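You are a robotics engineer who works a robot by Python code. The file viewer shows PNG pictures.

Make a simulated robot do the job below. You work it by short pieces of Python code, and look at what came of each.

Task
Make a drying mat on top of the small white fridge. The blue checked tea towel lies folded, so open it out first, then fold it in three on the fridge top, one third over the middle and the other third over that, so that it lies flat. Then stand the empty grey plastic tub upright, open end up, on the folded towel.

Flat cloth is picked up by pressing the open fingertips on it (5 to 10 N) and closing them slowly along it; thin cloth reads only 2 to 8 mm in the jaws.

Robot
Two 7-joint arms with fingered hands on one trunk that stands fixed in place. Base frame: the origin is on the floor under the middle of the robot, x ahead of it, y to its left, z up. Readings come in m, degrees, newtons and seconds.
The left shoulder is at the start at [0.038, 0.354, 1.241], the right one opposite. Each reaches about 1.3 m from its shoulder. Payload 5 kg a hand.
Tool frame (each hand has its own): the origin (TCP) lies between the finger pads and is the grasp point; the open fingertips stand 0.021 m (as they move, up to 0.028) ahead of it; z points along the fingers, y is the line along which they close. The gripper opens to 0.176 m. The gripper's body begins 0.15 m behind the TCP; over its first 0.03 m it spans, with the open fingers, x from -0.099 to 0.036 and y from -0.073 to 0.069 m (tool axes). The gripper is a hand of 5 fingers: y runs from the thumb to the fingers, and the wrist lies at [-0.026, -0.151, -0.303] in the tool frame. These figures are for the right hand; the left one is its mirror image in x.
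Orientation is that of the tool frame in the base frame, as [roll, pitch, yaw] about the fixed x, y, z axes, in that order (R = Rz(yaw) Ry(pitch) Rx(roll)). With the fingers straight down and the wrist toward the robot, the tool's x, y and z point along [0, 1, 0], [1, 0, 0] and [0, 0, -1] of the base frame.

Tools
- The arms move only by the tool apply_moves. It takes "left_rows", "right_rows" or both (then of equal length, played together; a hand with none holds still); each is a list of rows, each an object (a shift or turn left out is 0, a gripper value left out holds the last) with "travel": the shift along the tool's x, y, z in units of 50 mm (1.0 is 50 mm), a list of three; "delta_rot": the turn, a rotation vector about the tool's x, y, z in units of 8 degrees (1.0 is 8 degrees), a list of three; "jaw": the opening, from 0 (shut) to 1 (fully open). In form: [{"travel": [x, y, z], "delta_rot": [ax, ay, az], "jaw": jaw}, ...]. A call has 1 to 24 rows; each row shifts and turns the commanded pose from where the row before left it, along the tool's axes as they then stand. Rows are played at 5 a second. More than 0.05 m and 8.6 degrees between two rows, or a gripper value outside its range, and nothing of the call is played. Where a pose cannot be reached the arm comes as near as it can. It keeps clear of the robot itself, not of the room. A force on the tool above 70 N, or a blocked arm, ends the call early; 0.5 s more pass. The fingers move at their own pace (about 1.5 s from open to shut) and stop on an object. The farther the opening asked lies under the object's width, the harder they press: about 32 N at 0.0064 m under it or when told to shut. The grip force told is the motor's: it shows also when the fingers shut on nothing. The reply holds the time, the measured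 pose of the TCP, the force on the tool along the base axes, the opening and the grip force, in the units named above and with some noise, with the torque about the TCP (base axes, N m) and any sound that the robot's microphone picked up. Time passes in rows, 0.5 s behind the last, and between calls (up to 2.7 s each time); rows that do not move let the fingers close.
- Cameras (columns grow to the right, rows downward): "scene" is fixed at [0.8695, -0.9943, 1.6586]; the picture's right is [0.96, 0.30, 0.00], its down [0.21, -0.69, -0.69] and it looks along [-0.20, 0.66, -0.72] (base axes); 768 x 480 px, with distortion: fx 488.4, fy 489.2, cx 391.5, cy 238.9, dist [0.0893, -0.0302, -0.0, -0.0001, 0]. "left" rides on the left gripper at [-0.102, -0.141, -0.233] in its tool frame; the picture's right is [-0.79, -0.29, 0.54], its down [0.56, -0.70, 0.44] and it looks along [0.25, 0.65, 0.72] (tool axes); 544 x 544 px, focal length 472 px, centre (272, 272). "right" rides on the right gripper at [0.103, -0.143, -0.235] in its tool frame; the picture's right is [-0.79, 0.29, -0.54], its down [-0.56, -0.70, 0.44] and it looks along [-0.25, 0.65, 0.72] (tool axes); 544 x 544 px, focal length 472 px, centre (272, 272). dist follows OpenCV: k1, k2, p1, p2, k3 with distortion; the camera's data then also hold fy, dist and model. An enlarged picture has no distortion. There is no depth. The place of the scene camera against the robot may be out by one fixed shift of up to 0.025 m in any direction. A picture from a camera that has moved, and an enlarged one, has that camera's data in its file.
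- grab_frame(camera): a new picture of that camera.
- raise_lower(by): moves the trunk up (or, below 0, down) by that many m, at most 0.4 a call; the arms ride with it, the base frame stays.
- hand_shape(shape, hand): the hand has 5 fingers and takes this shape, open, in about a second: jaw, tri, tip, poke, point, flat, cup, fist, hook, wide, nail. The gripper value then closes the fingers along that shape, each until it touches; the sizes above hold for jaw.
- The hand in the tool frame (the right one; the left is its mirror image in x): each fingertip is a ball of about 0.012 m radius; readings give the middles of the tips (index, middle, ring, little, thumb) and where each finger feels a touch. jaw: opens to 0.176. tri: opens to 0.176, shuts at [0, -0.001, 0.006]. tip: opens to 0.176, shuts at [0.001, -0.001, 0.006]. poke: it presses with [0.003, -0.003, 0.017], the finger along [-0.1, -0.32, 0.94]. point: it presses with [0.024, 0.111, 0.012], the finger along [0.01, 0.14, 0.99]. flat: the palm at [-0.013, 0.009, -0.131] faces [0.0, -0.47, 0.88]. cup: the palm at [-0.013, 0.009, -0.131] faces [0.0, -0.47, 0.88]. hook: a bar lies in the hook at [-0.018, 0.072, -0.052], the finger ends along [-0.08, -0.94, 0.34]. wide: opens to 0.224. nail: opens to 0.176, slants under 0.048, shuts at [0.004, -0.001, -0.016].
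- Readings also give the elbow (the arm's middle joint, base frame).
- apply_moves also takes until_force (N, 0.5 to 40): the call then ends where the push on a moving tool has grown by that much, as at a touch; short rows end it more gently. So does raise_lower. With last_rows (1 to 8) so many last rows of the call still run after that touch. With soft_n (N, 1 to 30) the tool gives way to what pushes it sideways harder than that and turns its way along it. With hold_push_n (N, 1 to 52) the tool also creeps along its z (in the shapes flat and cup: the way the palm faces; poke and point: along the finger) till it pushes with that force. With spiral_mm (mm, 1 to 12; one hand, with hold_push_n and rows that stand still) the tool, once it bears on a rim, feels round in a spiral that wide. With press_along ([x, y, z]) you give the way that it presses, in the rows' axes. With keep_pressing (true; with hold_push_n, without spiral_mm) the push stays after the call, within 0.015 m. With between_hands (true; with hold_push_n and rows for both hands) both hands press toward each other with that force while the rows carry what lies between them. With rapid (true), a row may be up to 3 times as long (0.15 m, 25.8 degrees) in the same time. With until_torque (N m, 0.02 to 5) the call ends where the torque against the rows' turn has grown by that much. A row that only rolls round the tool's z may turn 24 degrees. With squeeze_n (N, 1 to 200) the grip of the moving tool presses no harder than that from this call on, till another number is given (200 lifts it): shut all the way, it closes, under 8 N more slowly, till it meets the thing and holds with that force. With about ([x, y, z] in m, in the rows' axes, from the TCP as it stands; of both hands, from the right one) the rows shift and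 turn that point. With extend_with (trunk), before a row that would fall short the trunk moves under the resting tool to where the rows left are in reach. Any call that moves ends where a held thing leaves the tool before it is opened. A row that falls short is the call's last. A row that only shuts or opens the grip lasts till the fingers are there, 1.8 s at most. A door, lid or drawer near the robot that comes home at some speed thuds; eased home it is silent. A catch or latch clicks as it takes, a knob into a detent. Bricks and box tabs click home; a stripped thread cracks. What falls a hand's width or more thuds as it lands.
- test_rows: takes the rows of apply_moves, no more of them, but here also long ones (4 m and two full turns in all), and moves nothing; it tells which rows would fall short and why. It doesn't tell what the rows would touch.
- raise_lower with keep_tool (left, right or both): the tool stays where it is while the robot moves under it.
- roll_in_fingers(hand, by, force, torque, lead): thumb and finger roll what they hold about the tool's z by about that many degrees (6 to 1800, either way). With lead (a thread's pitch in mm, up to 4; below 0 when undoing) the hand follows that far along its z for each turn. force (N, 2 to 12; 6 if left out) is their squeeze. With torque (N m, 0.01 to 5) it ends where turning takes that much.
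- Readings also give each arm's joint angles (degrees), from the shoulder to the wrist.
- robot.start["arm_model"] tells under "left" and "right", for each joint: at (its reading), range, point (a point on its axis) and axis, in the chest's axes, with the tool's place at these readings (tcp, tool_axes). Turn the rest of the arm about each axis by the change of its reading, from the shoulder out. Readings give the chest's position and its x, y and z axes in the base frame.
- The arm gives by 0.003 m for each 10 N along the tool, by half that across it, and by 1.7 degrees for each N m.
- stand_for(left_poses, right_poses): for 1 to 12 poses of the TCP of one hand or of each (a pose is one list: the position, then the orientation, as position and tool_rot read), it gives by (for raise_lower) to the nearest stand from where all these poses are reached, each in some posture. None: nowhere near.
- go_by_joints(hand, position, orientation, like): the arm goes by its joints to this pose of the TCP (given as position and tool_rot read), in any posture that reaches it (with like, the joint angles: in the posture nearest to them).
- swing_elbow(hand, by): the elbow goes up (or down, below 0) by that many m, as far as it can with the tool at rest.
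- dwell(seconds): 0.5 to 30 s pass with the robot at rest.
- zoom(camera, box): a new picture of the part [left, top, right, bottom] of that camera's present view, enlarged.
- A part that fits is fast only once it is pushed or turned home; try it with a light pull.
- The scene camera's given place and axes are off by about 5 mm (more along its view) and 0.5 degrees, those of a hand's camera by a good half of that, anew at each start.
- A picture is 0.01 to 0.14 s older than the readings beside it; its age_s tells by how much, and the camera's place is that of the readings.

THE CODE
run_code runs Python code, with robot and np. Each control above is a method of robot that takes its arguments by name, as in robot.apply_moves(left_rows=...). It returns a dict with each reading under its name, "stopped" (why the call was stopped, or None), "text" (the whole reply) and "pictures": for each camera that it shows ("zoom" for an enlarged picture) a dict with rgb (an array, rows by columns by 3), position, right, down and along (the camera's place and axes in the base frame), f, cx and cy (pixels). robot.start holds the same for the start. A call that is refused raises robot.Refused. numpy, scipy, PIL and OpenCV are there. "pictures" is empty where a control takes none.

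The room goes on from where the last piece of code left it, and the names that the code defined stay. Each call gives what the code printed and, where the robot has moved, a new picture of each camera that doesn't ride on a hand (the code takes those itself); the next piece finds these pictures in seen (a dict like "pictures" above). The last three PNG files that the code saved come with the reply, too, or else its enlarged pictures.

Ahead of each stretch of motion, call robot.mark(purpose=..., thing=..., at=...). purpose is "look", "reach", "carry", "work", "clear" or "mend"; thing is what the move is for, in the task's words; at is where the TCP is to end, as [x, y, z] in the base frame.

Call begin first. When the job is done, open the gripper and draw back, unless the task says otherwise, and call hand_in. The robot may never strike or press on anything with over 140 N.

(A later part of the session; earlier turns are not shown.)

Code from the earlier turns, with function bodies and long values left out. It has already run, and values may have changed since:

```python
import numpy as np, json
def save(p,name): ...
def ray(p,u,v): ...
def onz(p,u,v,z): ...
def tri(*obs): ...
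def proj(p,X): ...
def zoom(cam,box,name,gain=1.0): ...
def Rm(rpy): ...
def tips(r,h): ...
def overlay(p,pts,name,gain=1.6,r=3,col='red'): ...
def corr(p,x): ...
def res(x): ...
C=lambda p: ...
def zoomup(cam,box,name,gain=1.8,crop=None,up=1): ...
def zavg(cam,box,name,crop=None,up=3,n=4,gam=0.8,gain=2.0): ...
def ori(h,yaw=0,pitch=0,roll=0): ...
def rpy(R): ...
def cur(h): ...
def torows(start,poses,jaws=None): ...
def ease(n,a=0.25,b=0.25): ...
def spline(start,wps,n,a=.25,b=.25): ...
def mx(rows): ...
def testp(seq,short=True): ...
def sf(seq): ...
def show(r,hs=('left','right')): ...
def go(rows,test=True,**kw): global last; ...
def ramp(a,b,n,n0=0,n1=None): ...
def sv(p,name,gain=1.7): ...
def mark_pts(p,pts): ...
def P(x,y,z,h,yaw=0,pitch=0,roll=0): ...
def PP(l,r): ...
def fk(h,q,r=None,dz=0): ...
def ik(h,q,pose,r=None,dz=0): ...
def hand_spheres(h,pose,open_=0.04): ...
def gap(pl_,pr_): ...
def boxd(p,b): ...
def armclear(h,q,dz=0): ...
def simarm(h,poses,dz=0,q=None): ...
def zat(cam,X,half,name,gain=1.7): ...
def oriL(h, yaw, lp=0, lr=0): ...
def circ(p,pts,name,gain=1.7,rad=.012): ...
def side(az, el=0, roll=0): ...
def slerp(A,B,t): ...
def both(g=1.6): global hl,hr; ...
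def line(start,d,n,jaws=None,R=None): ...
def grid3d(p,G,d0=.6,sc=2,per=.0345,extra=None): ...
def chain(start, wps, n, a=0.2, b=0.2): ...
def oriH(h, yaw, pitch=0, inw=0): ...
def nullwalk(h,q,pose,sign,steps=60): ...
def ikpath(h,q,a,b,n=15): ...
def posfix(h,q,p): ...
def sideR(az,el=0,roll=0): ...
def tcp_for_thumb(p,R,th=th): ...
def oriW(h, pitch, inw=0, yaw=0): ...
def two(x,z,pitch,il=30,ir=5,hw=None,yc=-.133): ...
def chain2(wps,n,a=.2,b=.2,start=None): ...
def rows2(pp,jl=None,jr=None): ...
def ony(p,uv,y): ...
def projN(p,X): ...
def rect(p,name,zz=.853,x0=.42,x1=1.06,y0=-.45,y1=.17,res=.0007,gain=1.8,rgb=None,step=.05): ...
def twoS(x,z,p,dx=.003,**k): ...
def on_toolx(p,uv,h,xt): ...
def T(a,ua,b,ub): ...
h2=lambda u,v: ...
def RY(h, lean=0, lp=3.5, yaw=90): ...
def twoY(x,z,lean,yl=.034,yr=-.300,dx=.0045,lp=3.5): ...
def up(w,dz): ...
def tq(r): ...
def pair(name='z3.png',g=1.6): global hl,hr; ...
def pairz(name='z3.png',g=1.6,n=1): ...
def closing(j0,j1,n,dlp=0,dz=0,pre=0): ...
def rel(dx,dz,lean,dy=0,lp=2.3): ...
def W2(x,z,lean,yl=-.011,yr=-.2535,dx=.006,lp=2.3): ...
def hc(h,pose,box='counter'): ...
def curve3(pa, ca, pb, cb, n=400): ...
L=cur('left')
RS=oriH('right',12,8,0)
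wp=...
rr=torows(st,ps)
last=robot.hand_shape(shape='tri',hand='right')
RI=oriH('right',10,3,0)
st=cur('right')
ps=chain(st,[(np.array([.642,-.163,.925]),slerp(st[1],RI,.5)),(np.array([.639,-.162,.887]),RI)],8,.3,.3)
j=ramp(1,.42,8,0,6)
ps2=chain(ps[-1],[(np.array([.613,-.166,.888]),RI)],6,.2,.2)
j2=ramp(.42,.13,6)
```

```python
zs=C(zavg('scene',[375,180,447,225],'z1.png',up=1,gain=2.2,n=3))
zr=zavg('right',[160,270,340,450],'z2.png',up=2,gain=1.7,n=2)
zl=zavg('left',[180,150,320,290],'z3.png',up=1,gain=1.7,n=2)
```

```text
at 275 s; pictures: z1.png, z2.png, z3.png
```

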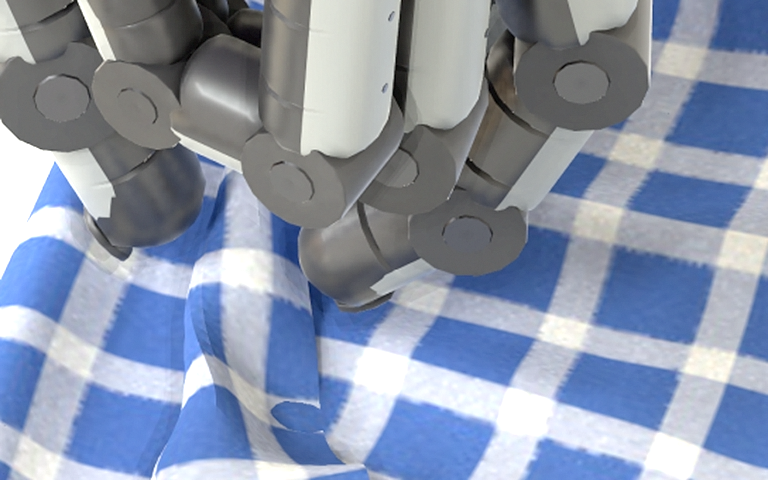

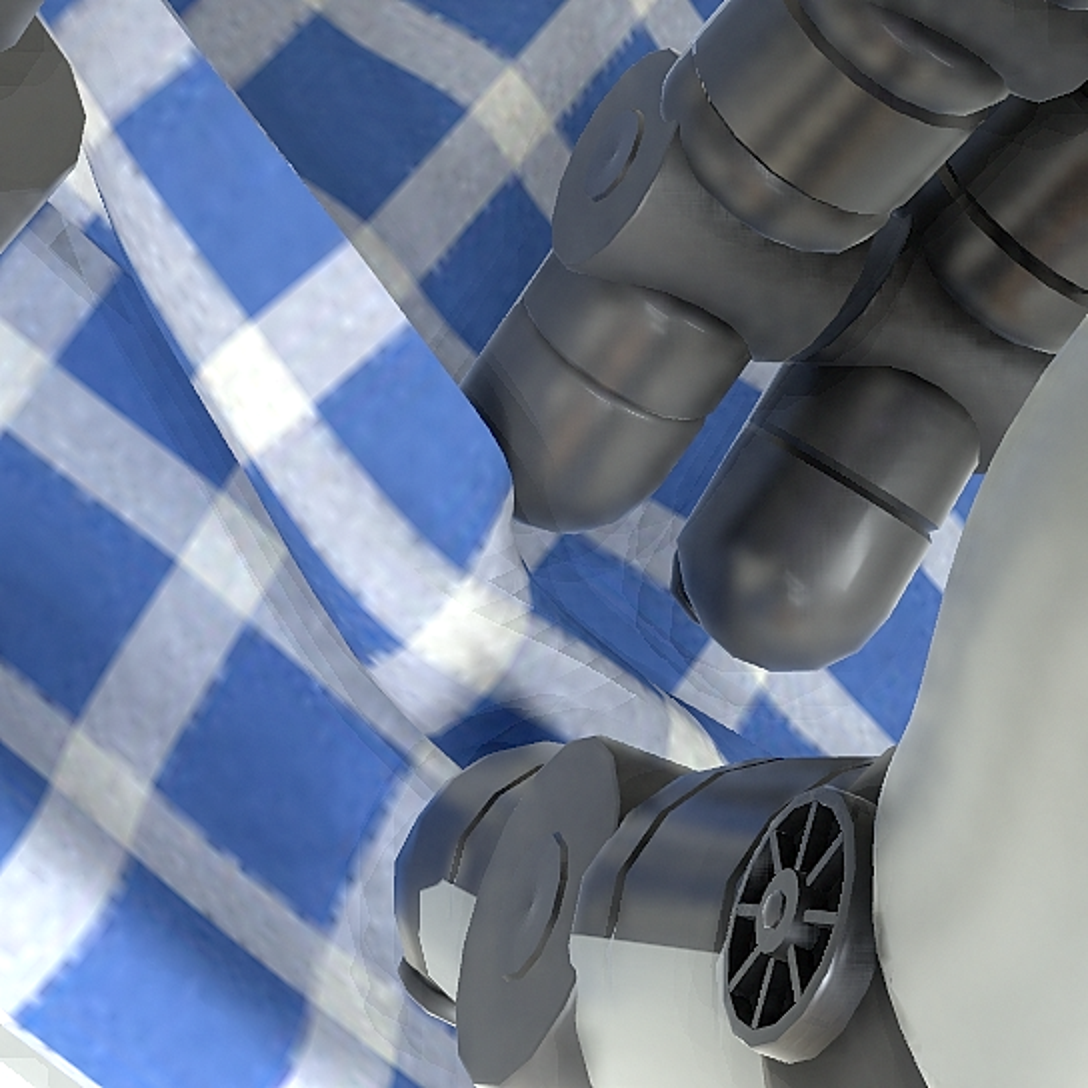

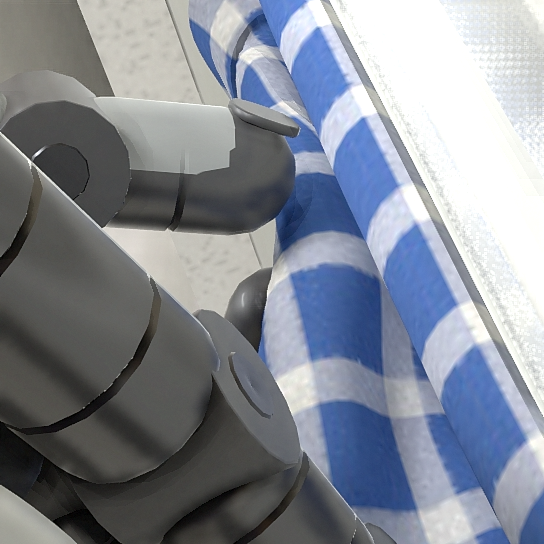

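```python
Lt=(np.array([.632,-.010,.958]),RY('left',86,2.3))
Rt=(np.array([.638,-.172,.892]),oriH('right',14,3,0))
pr_=chain(cur('right'),[Rt],4,.2,.3);pr_=pr_+[pr_[-1]]*6
pl_=[cur('left')]*2+chain(cur('left'),[Lt],8,.3,.3)
print(min(gap(a,b) for a,b in zip(pl_,pr_)));simarm('left',pl_,0)
robot.mark(purpose='mend',thing='blue checked tea towel',at=[.632,-.010,.958])
go({'left':torows(cur('left'),pl_),'right':torows(cur('right'),pr_,ramp(.13,.44,10,0,4))});show(last);print(np.round(tips(last,'right'),3))
z=C(zavg('scene',[330,150,510,280],'z1.png',up=1,gain=2.0,n=2))
zl=zavg('left',[130,100,380,350],'z2.png',up=2,gain=1.6,n=2)
pair()
```

```text
0.046927853180946597
left q [ -4.  18. -43. 111. -28. -11. -49.] err 0.0001 elbow [0.0155 0.4835 0.9931] {'tub': 0.444, 'counter': 0.366, 'wall': 0.396, 'carton': 0.695}
t 277.7 stopped None
left [0.6316, -0.0092, 0.957] [178.7, -85.8, -1.2] F [-0.7, -1.5, -0.4] w 0.013 gf 14.5 elb [0.0015, 0.4861, 0.9942]
right [0.6388, -0.1726, 0.891] [177.3, 0.2, 103.9] F [-0.2, 0.1, 0.3] w 0.075 gf 0.0 elb [0.1135, -0.4616, 0.9966]
[[ 0.685 -0.146  0.886]
 [ 0.692 -0.175  0.886]
 [ 0.633 -0.218  0.987]
 [ 0.635 -0.238  0.998]
 [ 0.587 -0.186  0.884]]
at 278 s; pictures: scene, z1.png, z2.png, z3.png
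```

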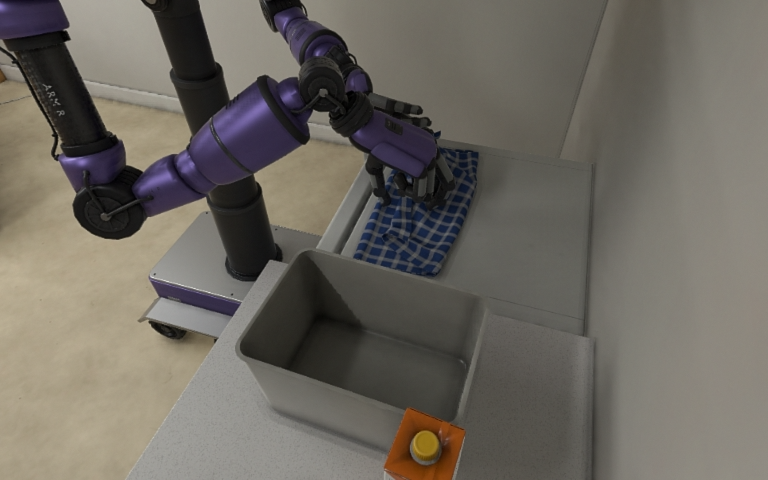

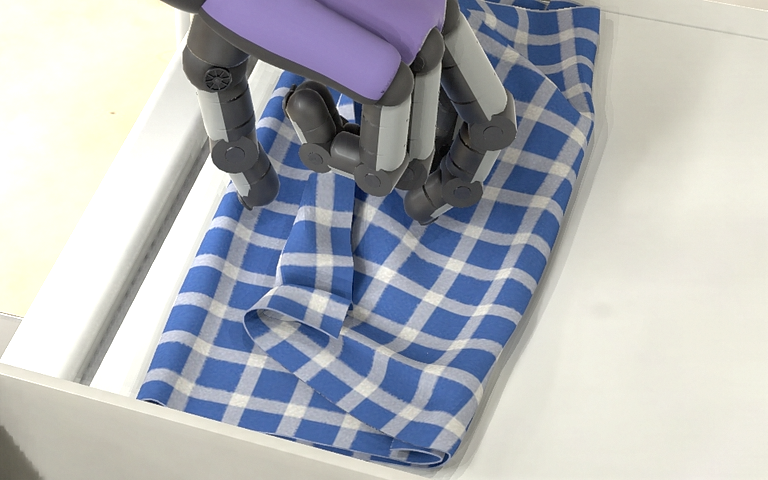

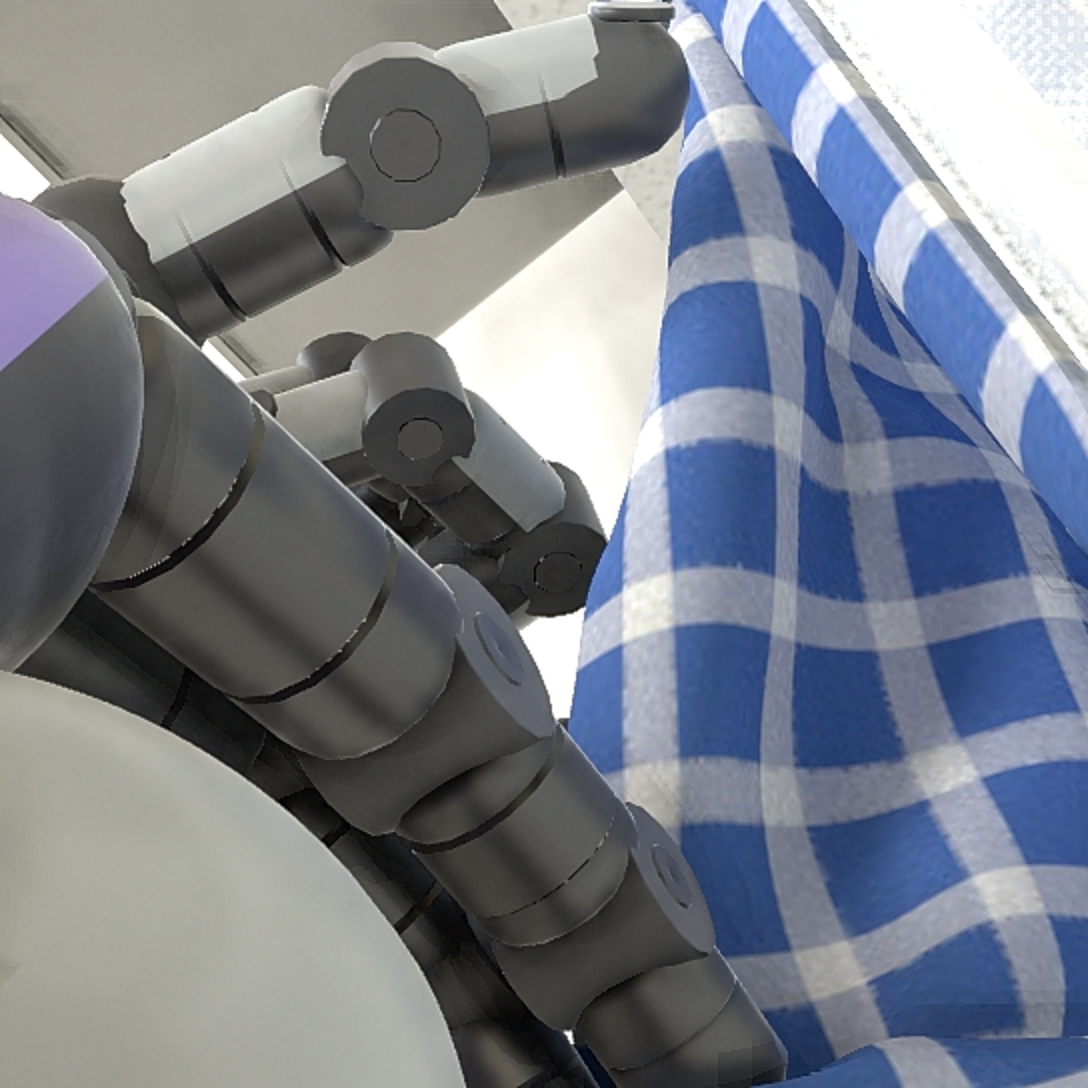

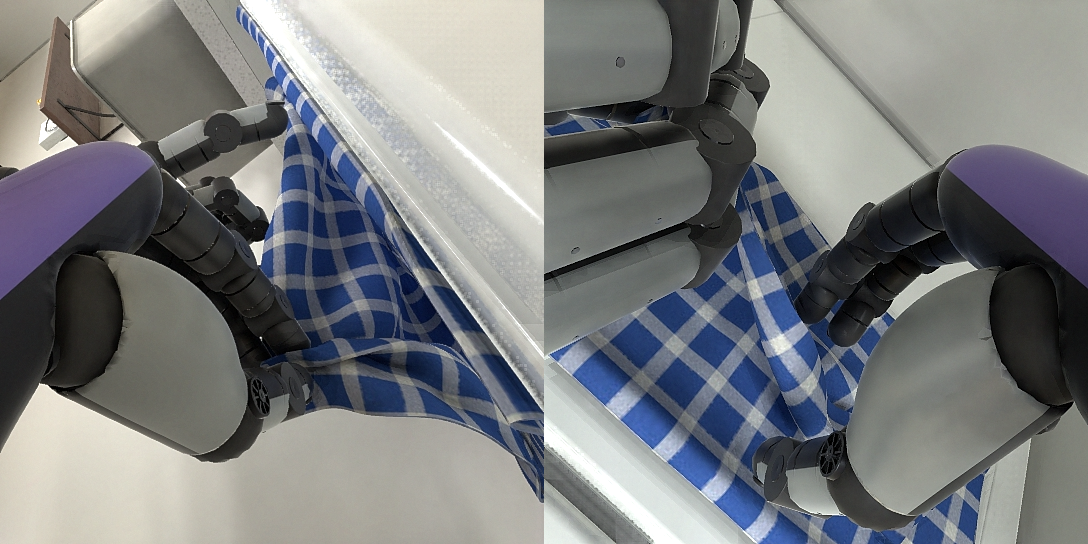

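```python
zr=zavg('right',[170,200,400,430],'z2.png',up=2,gain=1.7,n=2)
zs=C(zavg('scene',[368,180,464,250],'z1.png',up=1,gain=2.2,n=3))
```

```text
at 278 s; pictures: z2.png, z1.png
```

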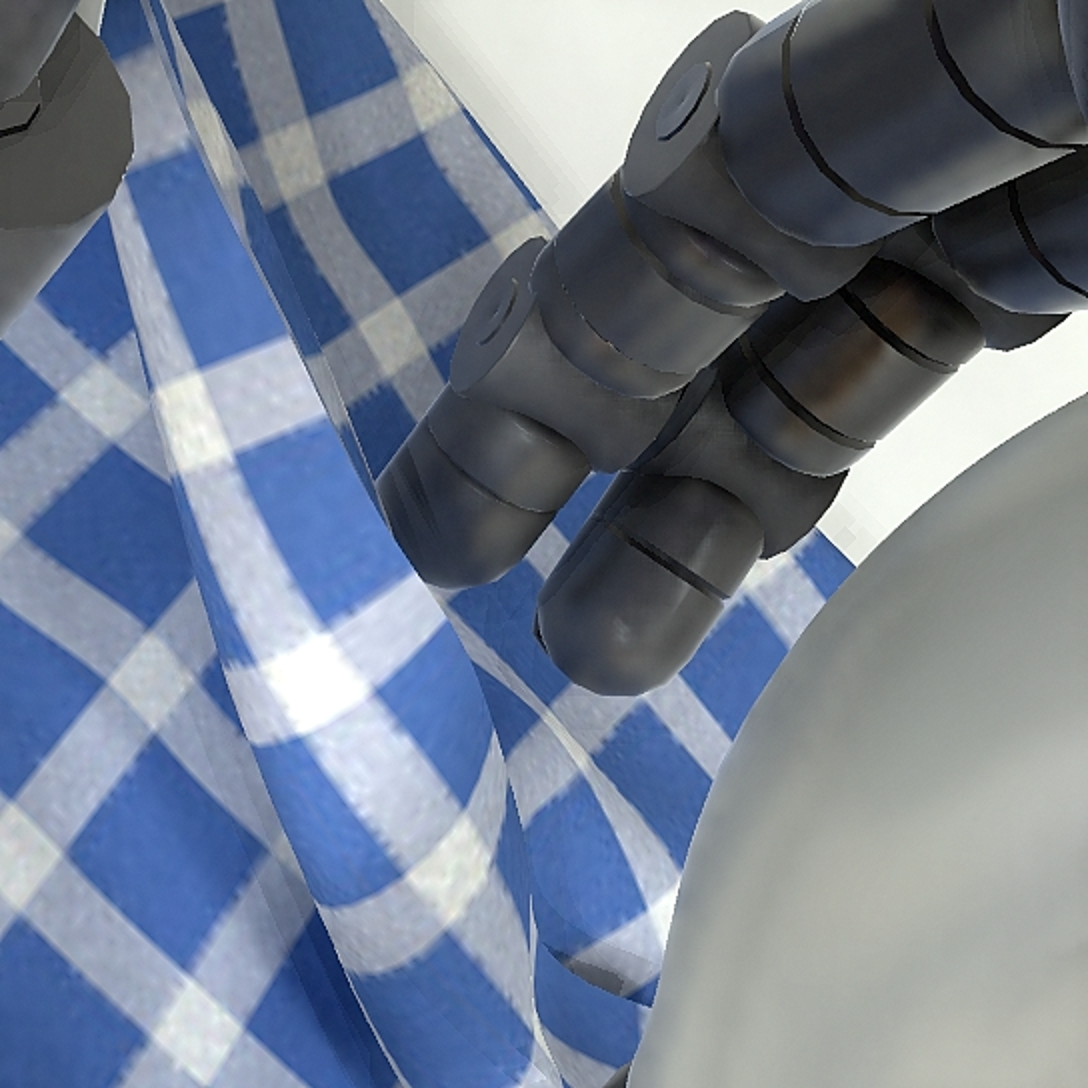

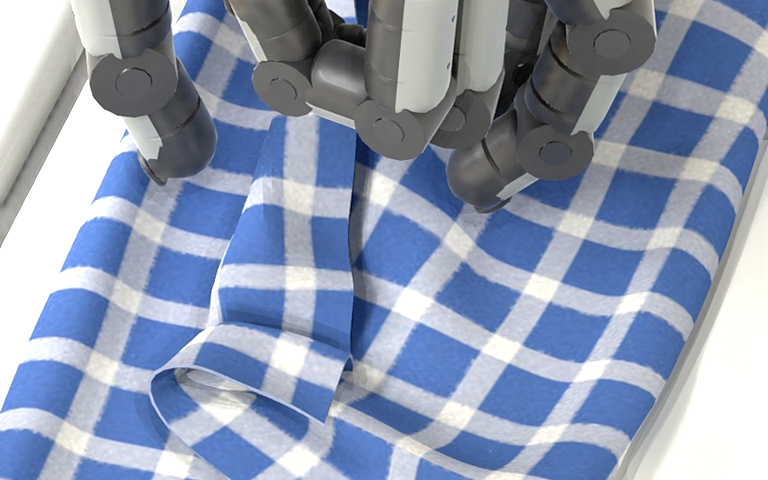

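```python
S1=[(303,125),(300,198),(300,277),(283,335)];R1=[(215,130),(330,385),(440,610),(505,780),(535,990)]
for a in S1:
    print(a,[(b,)+T(zs,a,zr,(b[0]/2,b[1]/2)) for b in R1 if T(zs,a,zr,(b[0]/2,b[1]/2))[1]<.006])
S2=[(268,115),(255,188),(218,280)];R2=[(195,420),(315,680),(455,865)]
for a in S2:
    print(a,[(b,)+T(zs,a,zr,(b[0]/2,b[1]/2)) for b in R2 if T(zs,a,zr,(b[0]/2,b[1]/2))[1]<.006])
cb=np.array([(570,720),(585,620),(610,540),(640,440),(660,370),(668,270),(680,170),(690,90)])/2
curve3(zs,[(300,125),(300,160),(300,198),(300,240),(300,277),(355,140),(351,205),(353,280)],zl,cb)
for uv in[(328,421),(352,358),(151,385)]: print(uv,onz(zs,*uv,.873))
```

```text
(303, 125) []
(300, 198) [((535, 990), array([ 0.6327, -0.1973,  0.8816]), np.float64(0.0017))]
(300, 277) []
(283, 335) []
(268, 115) []
(255, 188) []
(218, 280) []
(300, 125) [ 0.6262 -0.1778  0.8957] 0.0 [334. 135.]
(300, 160) [ 0.6302 -0.1914  0.8925] 0.0001 [336. 119.]
(300, 198) [ 0.6344 -0.2059  0.8891] 0.0001 [338. 102.]
(300, 240) [ 0.6391 -0.2217  0.8854] 0.0001 [340.  85.]
(300, 277) [ 0.6431 -0.2354  0.8822] 0.0 [342.  71.]
(355, 140) [ 0.6489 -0.1907  0.9057] 0.0001 [331. 171.]
(351, 205) [ 0.6545 -0.2152  0.8994] 0.0001 [334. 139.]
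(353, 280) [ 0.6631 -0.2429  0.8933] 0.0001 [337. 111.]
(328, 421) [ 0.6677 -0.2871  0.873 ]
(352, 358) [ 0.6674 -0.2577  0.873 ]
(151, 385) [ 0.6086 -0.2881  0.873 ]
at 278 s; pictures: none, as the robot has not moved
```

```python
L1=[(650,790),(645,600),(650,430),(672,275),(700,135)];L2=[(775,790),(780,615),(785,410),(770,260),(735,130)]
for nm,Ls,Rs in(('s1',L1,R1),('s2',L2,R2)):
    for a in Ls:
        print(nm,a,[(b,)+T(zl,(a[0]/2,a[1]/2),zr,(b[0]/2,b[1]/2)) for b in Rs if T(zl,(a[0]/2,a[1]/2),zr,(b[0]/2,b[1]/2))[1]<.007])
```

```text
s1 (650, 790) [((215, 130), array([ 0.6466, -0.0894,  0.9406]), np.float64(0.0028))]
s1 (645, 600) [((330, 385), array([ 0.6408, -0.1207,  0.928 ]), np.float64(0.0011))]
s1 (650, 430) [((440, 610), array([ 0.6372, -0.1511,  0.9145]), np.float64(0.0059))]
s1 (672, 275) []
s1 (700, 135) []
s2 (775, 790) []
s2 (780, 615) []
s2 (785, 410) [((315, 680), array([ 0.6405, -0.1459,  0.8898]), np.float64(0.0041))]
s2 (770, 260) [((455, 865), array([ 0.6397, -0.1795,  0.8795]), np.float64(0.0017))]
s2 (735, 130) []
at 278 s; pictures: none, as the robot has not moved
```

```python
RP=oriH('right',10,3,25)
Rt=(np.array([.642,-.117,.930]),RP)
st=cur('right')
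ps=chain(st,[(np.array([.641,-.150,.910]),slerp(st[1],RP,.7)),Rt],7,.2,.3)
print([round(gap(cur('left'),p),3) for p in ps]);simarm('right',ps,0)
a,ra=hand_spheres('left',cur('left'),.01);b,rb=hand_spheres('right',Rt,.04)
D=np.linalg.norm(a[:,None]-b[None],axis=2)-ra[:,None]-rb[None];i,j=np.unravel_index(D.argmin(),D.shape);print(D.min(),i,j,a[i],b[j])
for yy in(-.25,-.33): print(hc('right',(np.array([.62,yy,.92]),oriH('right',5,10,5))),hc('right',(np.array([.62,yy,.92]),oriH('right',5,10,5)),'tub'))
```

```text
[np.float64(0.052), np.float64(0.06), np.float64(0.065), np.float64(0.068), np.float64(0.06), np.float64(0.045), np.float64(0.039)]
right q [  7.  11. -15. 117.  26. -74.  21.] err 0.0001 elbow [ 0.1124 -0.4394  0.9915] {'tub': 0.181, 'counter': 0.158, 'wall': 0.316, 'carton': 0.468}
0.049272263961247745 8 13 [ 0.5452 -0.0455  0.9633] [ 0.6029 -0.1282  0.937 ]
(12, np.float64(0.116), array([ 0.632, -0.301,  0.937])) (7, np.float64(0.162), array([ 0.604, -0.323,  1.047]))
(12, np.float64(0.039), array([ 0.632, -0.381,  0.937])) (7, np.float64(0.082), array([ 0.604, -0.403,  1.047]))
at 278 s; pictures: none, as the robot has not moved
```

```python
robot.mark(purpose='mend',thing='blue checked tea towel',at=[.642,-.117,.930])
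go({'right':torows(st,ps,ramp(.44,.32,7,3,7))});show(last);print(np.round(tips(last,'right'),3))
zr=zavg('right',[170,220,400,450],'z2.png',up=2,gain=1.7,n=2)
zs=C(zavg('scene',[360,150,488,230],'z1.png',up=1,gain=2.2,n=2))
zl=zavg('left',[130,130,380,380],'z3.png',up=2,gain=1.6,n=2)
```

```text
t 279.9 stopped None
left [0.6316, -0.0093, 0.9569] [178.4, -85.9, -0.8] F [0.2, 0.6, -0.4] w 0.013 gf 13.8 elb [0.0015, 0.4861, 0.9942]
right [0.6404, -0.116, 0.9302] [176.3, -25.0, 101.7] F [0.0, 0.7, 1.2] w 0.0595 gf 2.9 elb [0.1018, -0.4572, 0.9926]
[[ 0.677 -0.093  0.933]
 [ 0.684 -0.12   0.92 ]
 [ 0.638 -0.198  1.   ]
 [ 0.64  -0.221  1.001]
 [ 0.6   -0.121  0.924]]
at 280 s; pictures: scene, z2.png, z1.png, z3.png
```

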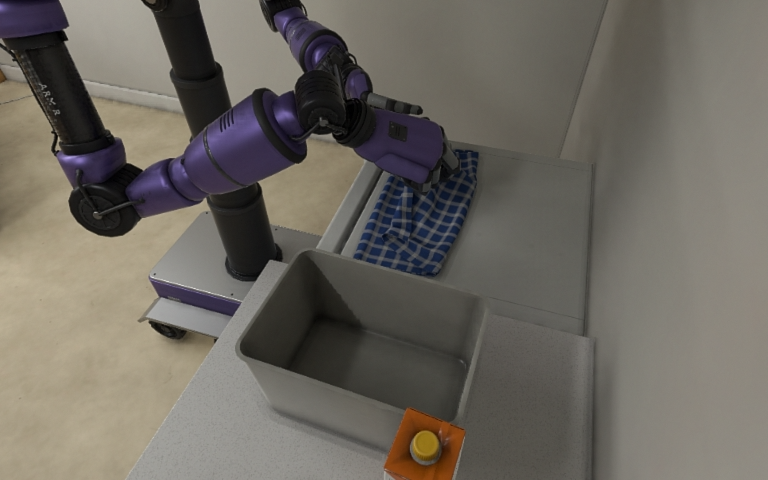

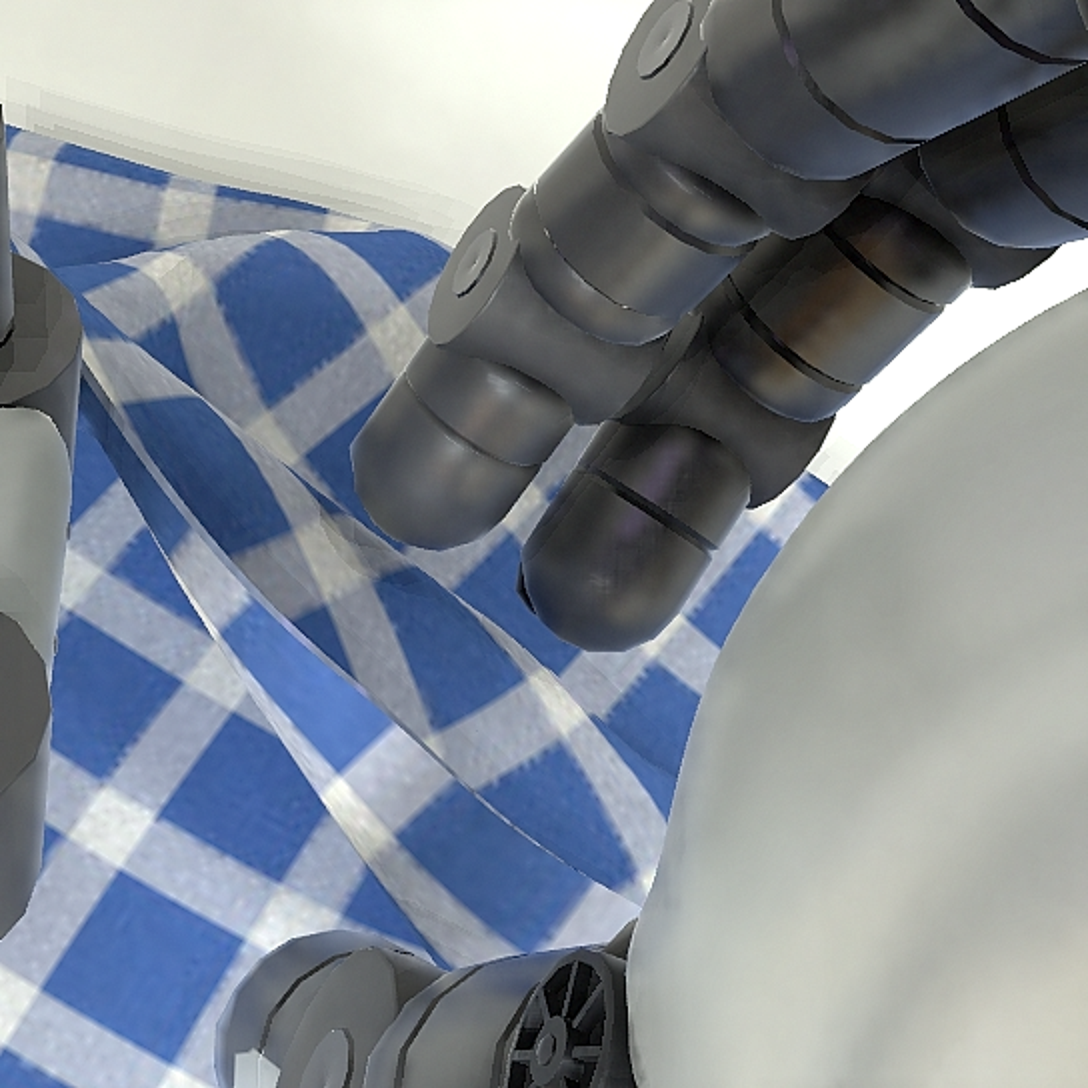

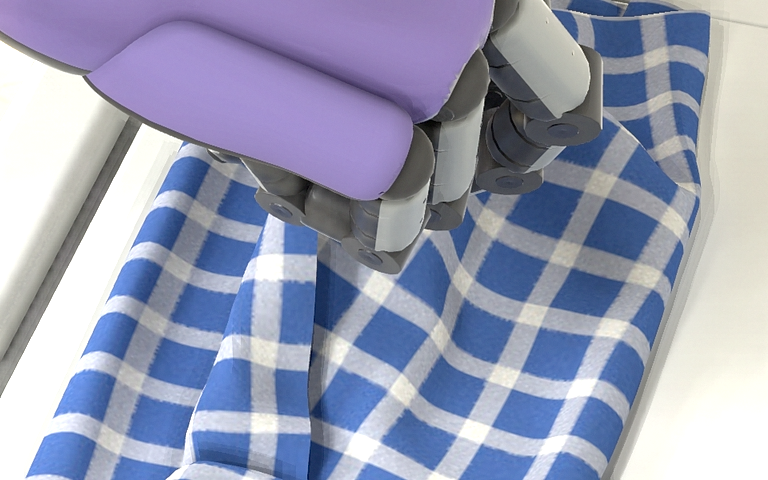

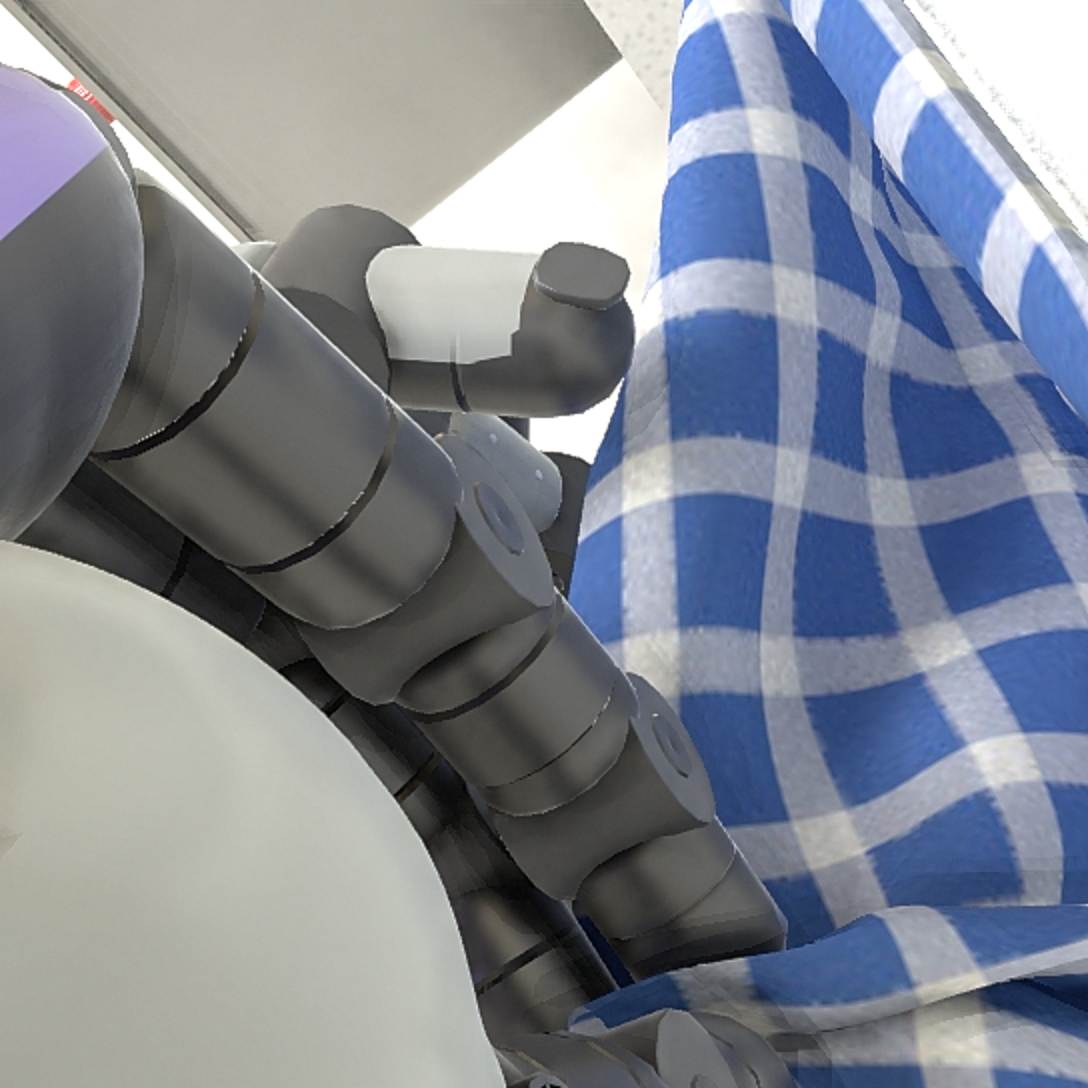

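```python
cb=np.array([(560,690),(570,610),(580,520),(595,460),(625,390),(645,310),(665,200),(672,100)])/2
curve3(zr,[(u/2,v/2) for u,v in[(170,495),(235,570),(330,660),(400,725),(470,790),(560,860),(640,905)]],zl,cb)
for a in[(190,585),(350,815)]:
    print(a,[(b,)+T(zr,(a[0]/2,a[1]/2),zl,(b[0]/2,b[1]/2)) for b in[(650,660),(645,480),(655,310)]])
```

```text
(85.0, 247.5) [ 0.6341 -0.0772  0.9546] 0.0062 [280. 345.]
(117.5, 285.0) [ 0.6338 -0.0859  0.951 ] 0.0001 [282. 329.]
(165.0, 330.0) [ 0.6332 -0.1006  0.9442] 0.0 [287. 287.]
(200.0, 362.5) [ 0.6329 -0.1114  0.9392] 0.0001 [291. 258.]
(235.0, 395.0) [ 0.6333 -0.1222  0.933 ] 0.0001 [298. 229.]
(280.0, 430.0) [ 0.6357 -0.1357  0.9242] 0.0 [312. 195.]
(320.0, 452.5) [ 0.6382 -0.1471  0.9196] 0.0 [318. 173.]
(190, 585) [((650, 660), array([ 0.6369, -0.0786,  0.9383]), np.float64(0.0003)), ((645, 480), array([ 0.6285, -0.088 ,  0.9313]), np.float64(0.0285)), ((655, 310), array([ 0.6203, -0.0944,  0.9227]), np.float64(0.0552))]
(350, 815) [((650, 660), array([ 0.6351, -0.0978,  0.9334]), np.float64(0.0341)), ((645, 480), array([ 0.6284, -0.1083,  0.9249]), np.float64(0.0043)), ((655, 310), array([ 0.6217, -0.1161,  0.9147]), np.float64(0.0233))]
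at 280 s; pictures: none, as the robot has not moved
```

```python
st=cur('right')
ps=chain(st,[(np.array([.634,-.116,.917]),oriH('right',6,3,25))],4,.2,.3)
rr=torows(st,ps,[.3,.24,.16,.08])+[{'travel':[0,0,0],'jaw':0}]
go({'right':rr},squeeze_n=3);show(last);print(last['right_fingertips'],last.get('right_touch'))
zr=zavg('right',[170,250,400,480],'z2.png',up=2,gain=1.7,n=2)
zl=zavg('left',[130,130,380,380],'z3.png',up=2,gain=1.6,n=2)
```

```text
t 282.1 stopped None
left [0.6316, -0.0093, 0.957] [179.2, -85.8, -1.6] F [0.3, -0.4, -0.4] w 0.013 gf 13.9 elb [0.0015, 0.4861, 0.9942]
right [0.6339, -0.1156, 0.9171] [177.0, -25.1, 97.0] F [0.6, -0.3, 1.4] w 0.0 gf 0.1 elb [0.0852, -0.4539, 0.9935]
[[0.0153, 0.0093, 0.0073], [-0.0152, 0.0091, 0.0075], [-0.0425, -0.0129, -0.0959], [-0.0628, -0.014, -0.1079], [-0.0002, -0.0169, 0.005]] None
at 283 s; pictures: scene, z2.png, z3.png
```

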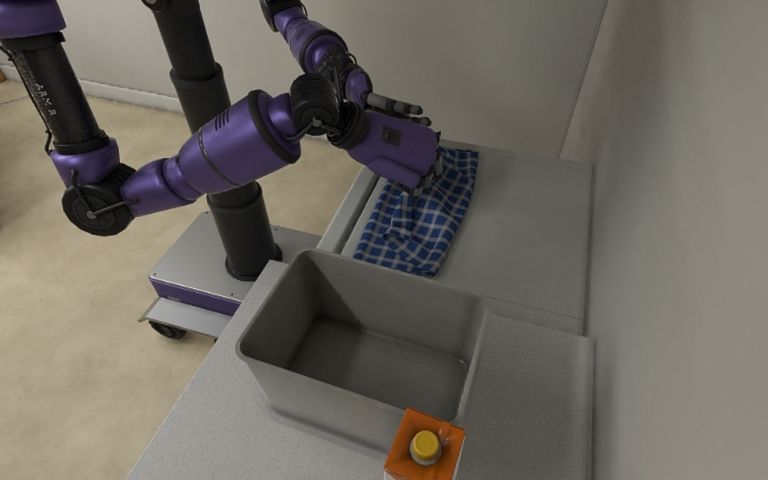

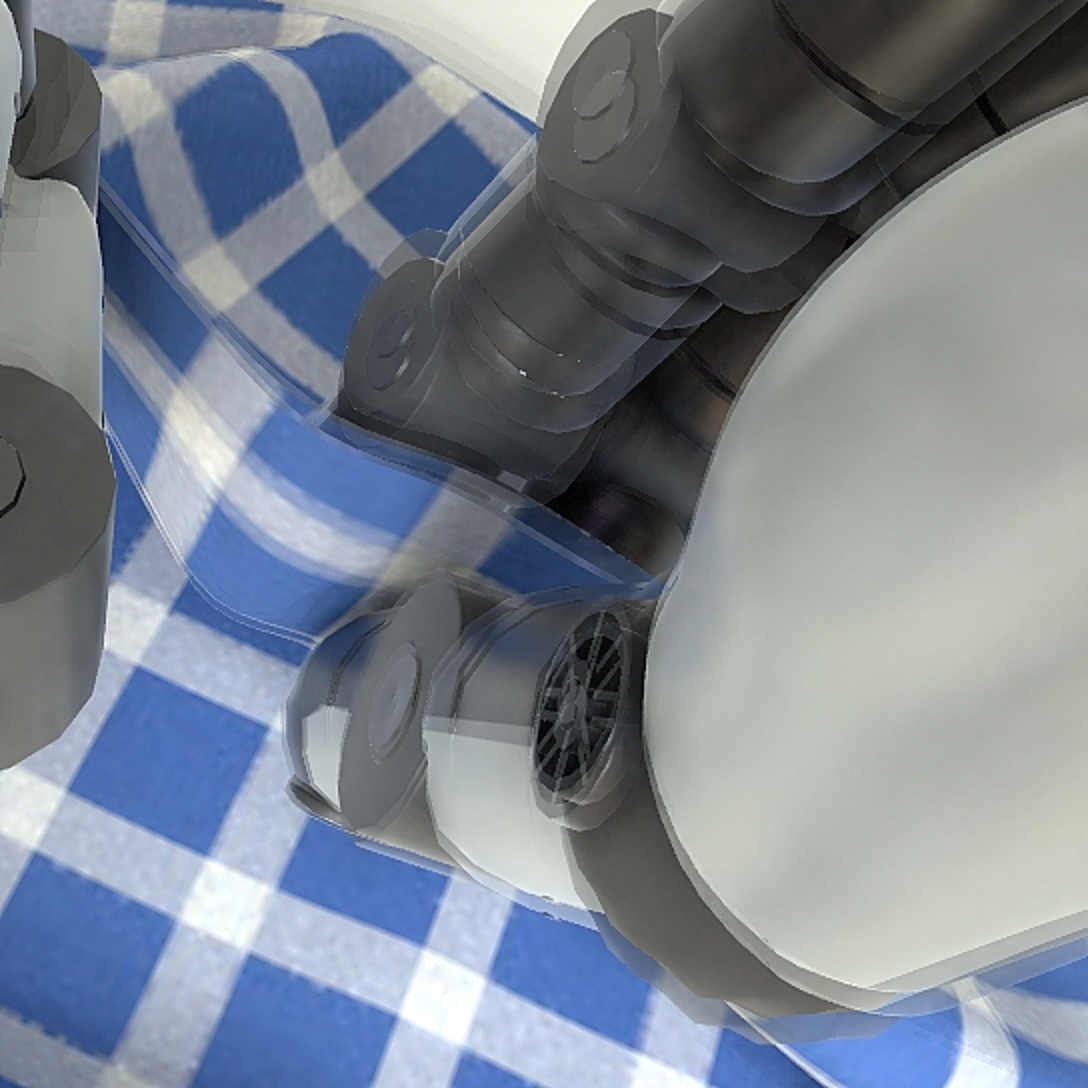

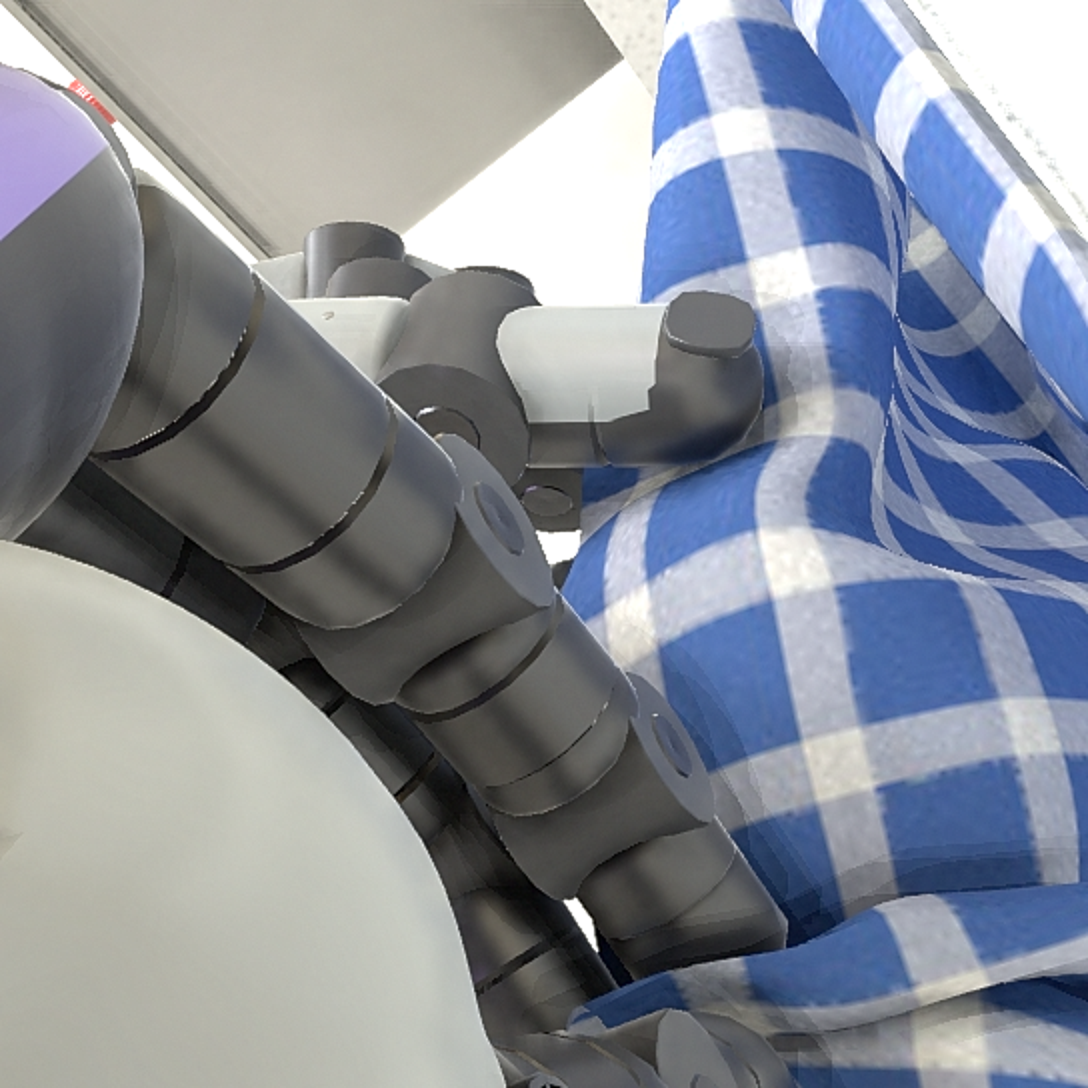

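```python
st=cur('right')
ps=chain(st,[(np.array([.636,-.170,.935]),oriH('right',3,8,16))],8,.2,.2)
robot.mark(purpose='mend',thing='blue checked tea towel',at=[.636,-.31,.935])
go({'right':torows(st,ps)},until_force=5);show(last);print(last['right_fingertips'],last.get('right_touch'))
zr=zavg('right',[170,250,400,480],'z2.png',up=2,gain=1.7,n=1)
zs=C(zavg('scene',[350,150,510,270],'z1.png',up=1,gain=2.2,n=2))
zl=zavg('left',[130,100,400,370],'z3.png',up=2,gain=1.6,n=1)
```

```text
t 286.1 stopped stopped in row 7 (right hand): the force on the tool changed by as much as was asked; the commanded pose now lies on the row's line, as far along as the tool got
left [0.6309, -0.0118, 0.9569] [177.7, -85.8, -0.3] F [-0.6, -3.9, -1.4] w 0.009 gf 13.5 elb [0.0061, 0.4851, 0.9963]
right [0.6364, -0.1578, 0.9318] [172.4, -17.9, 95.8] F [-0.2, 2.8, 0.9] w 0.0 gf 3.0 elb [0.0688, -0.4671, 0.9932]
[[0.0157, 0.0077, 0.0081], [-0.0157, 0.0047, 0.0069], [-0.0437, -0.0103, -0.1061], [-0.0642, -0.012, -0.1157], [0.0023, -0.0159, 0.0052]] None
at 286 s; pictures: scene, z2.png, z1.png, z3.png
```

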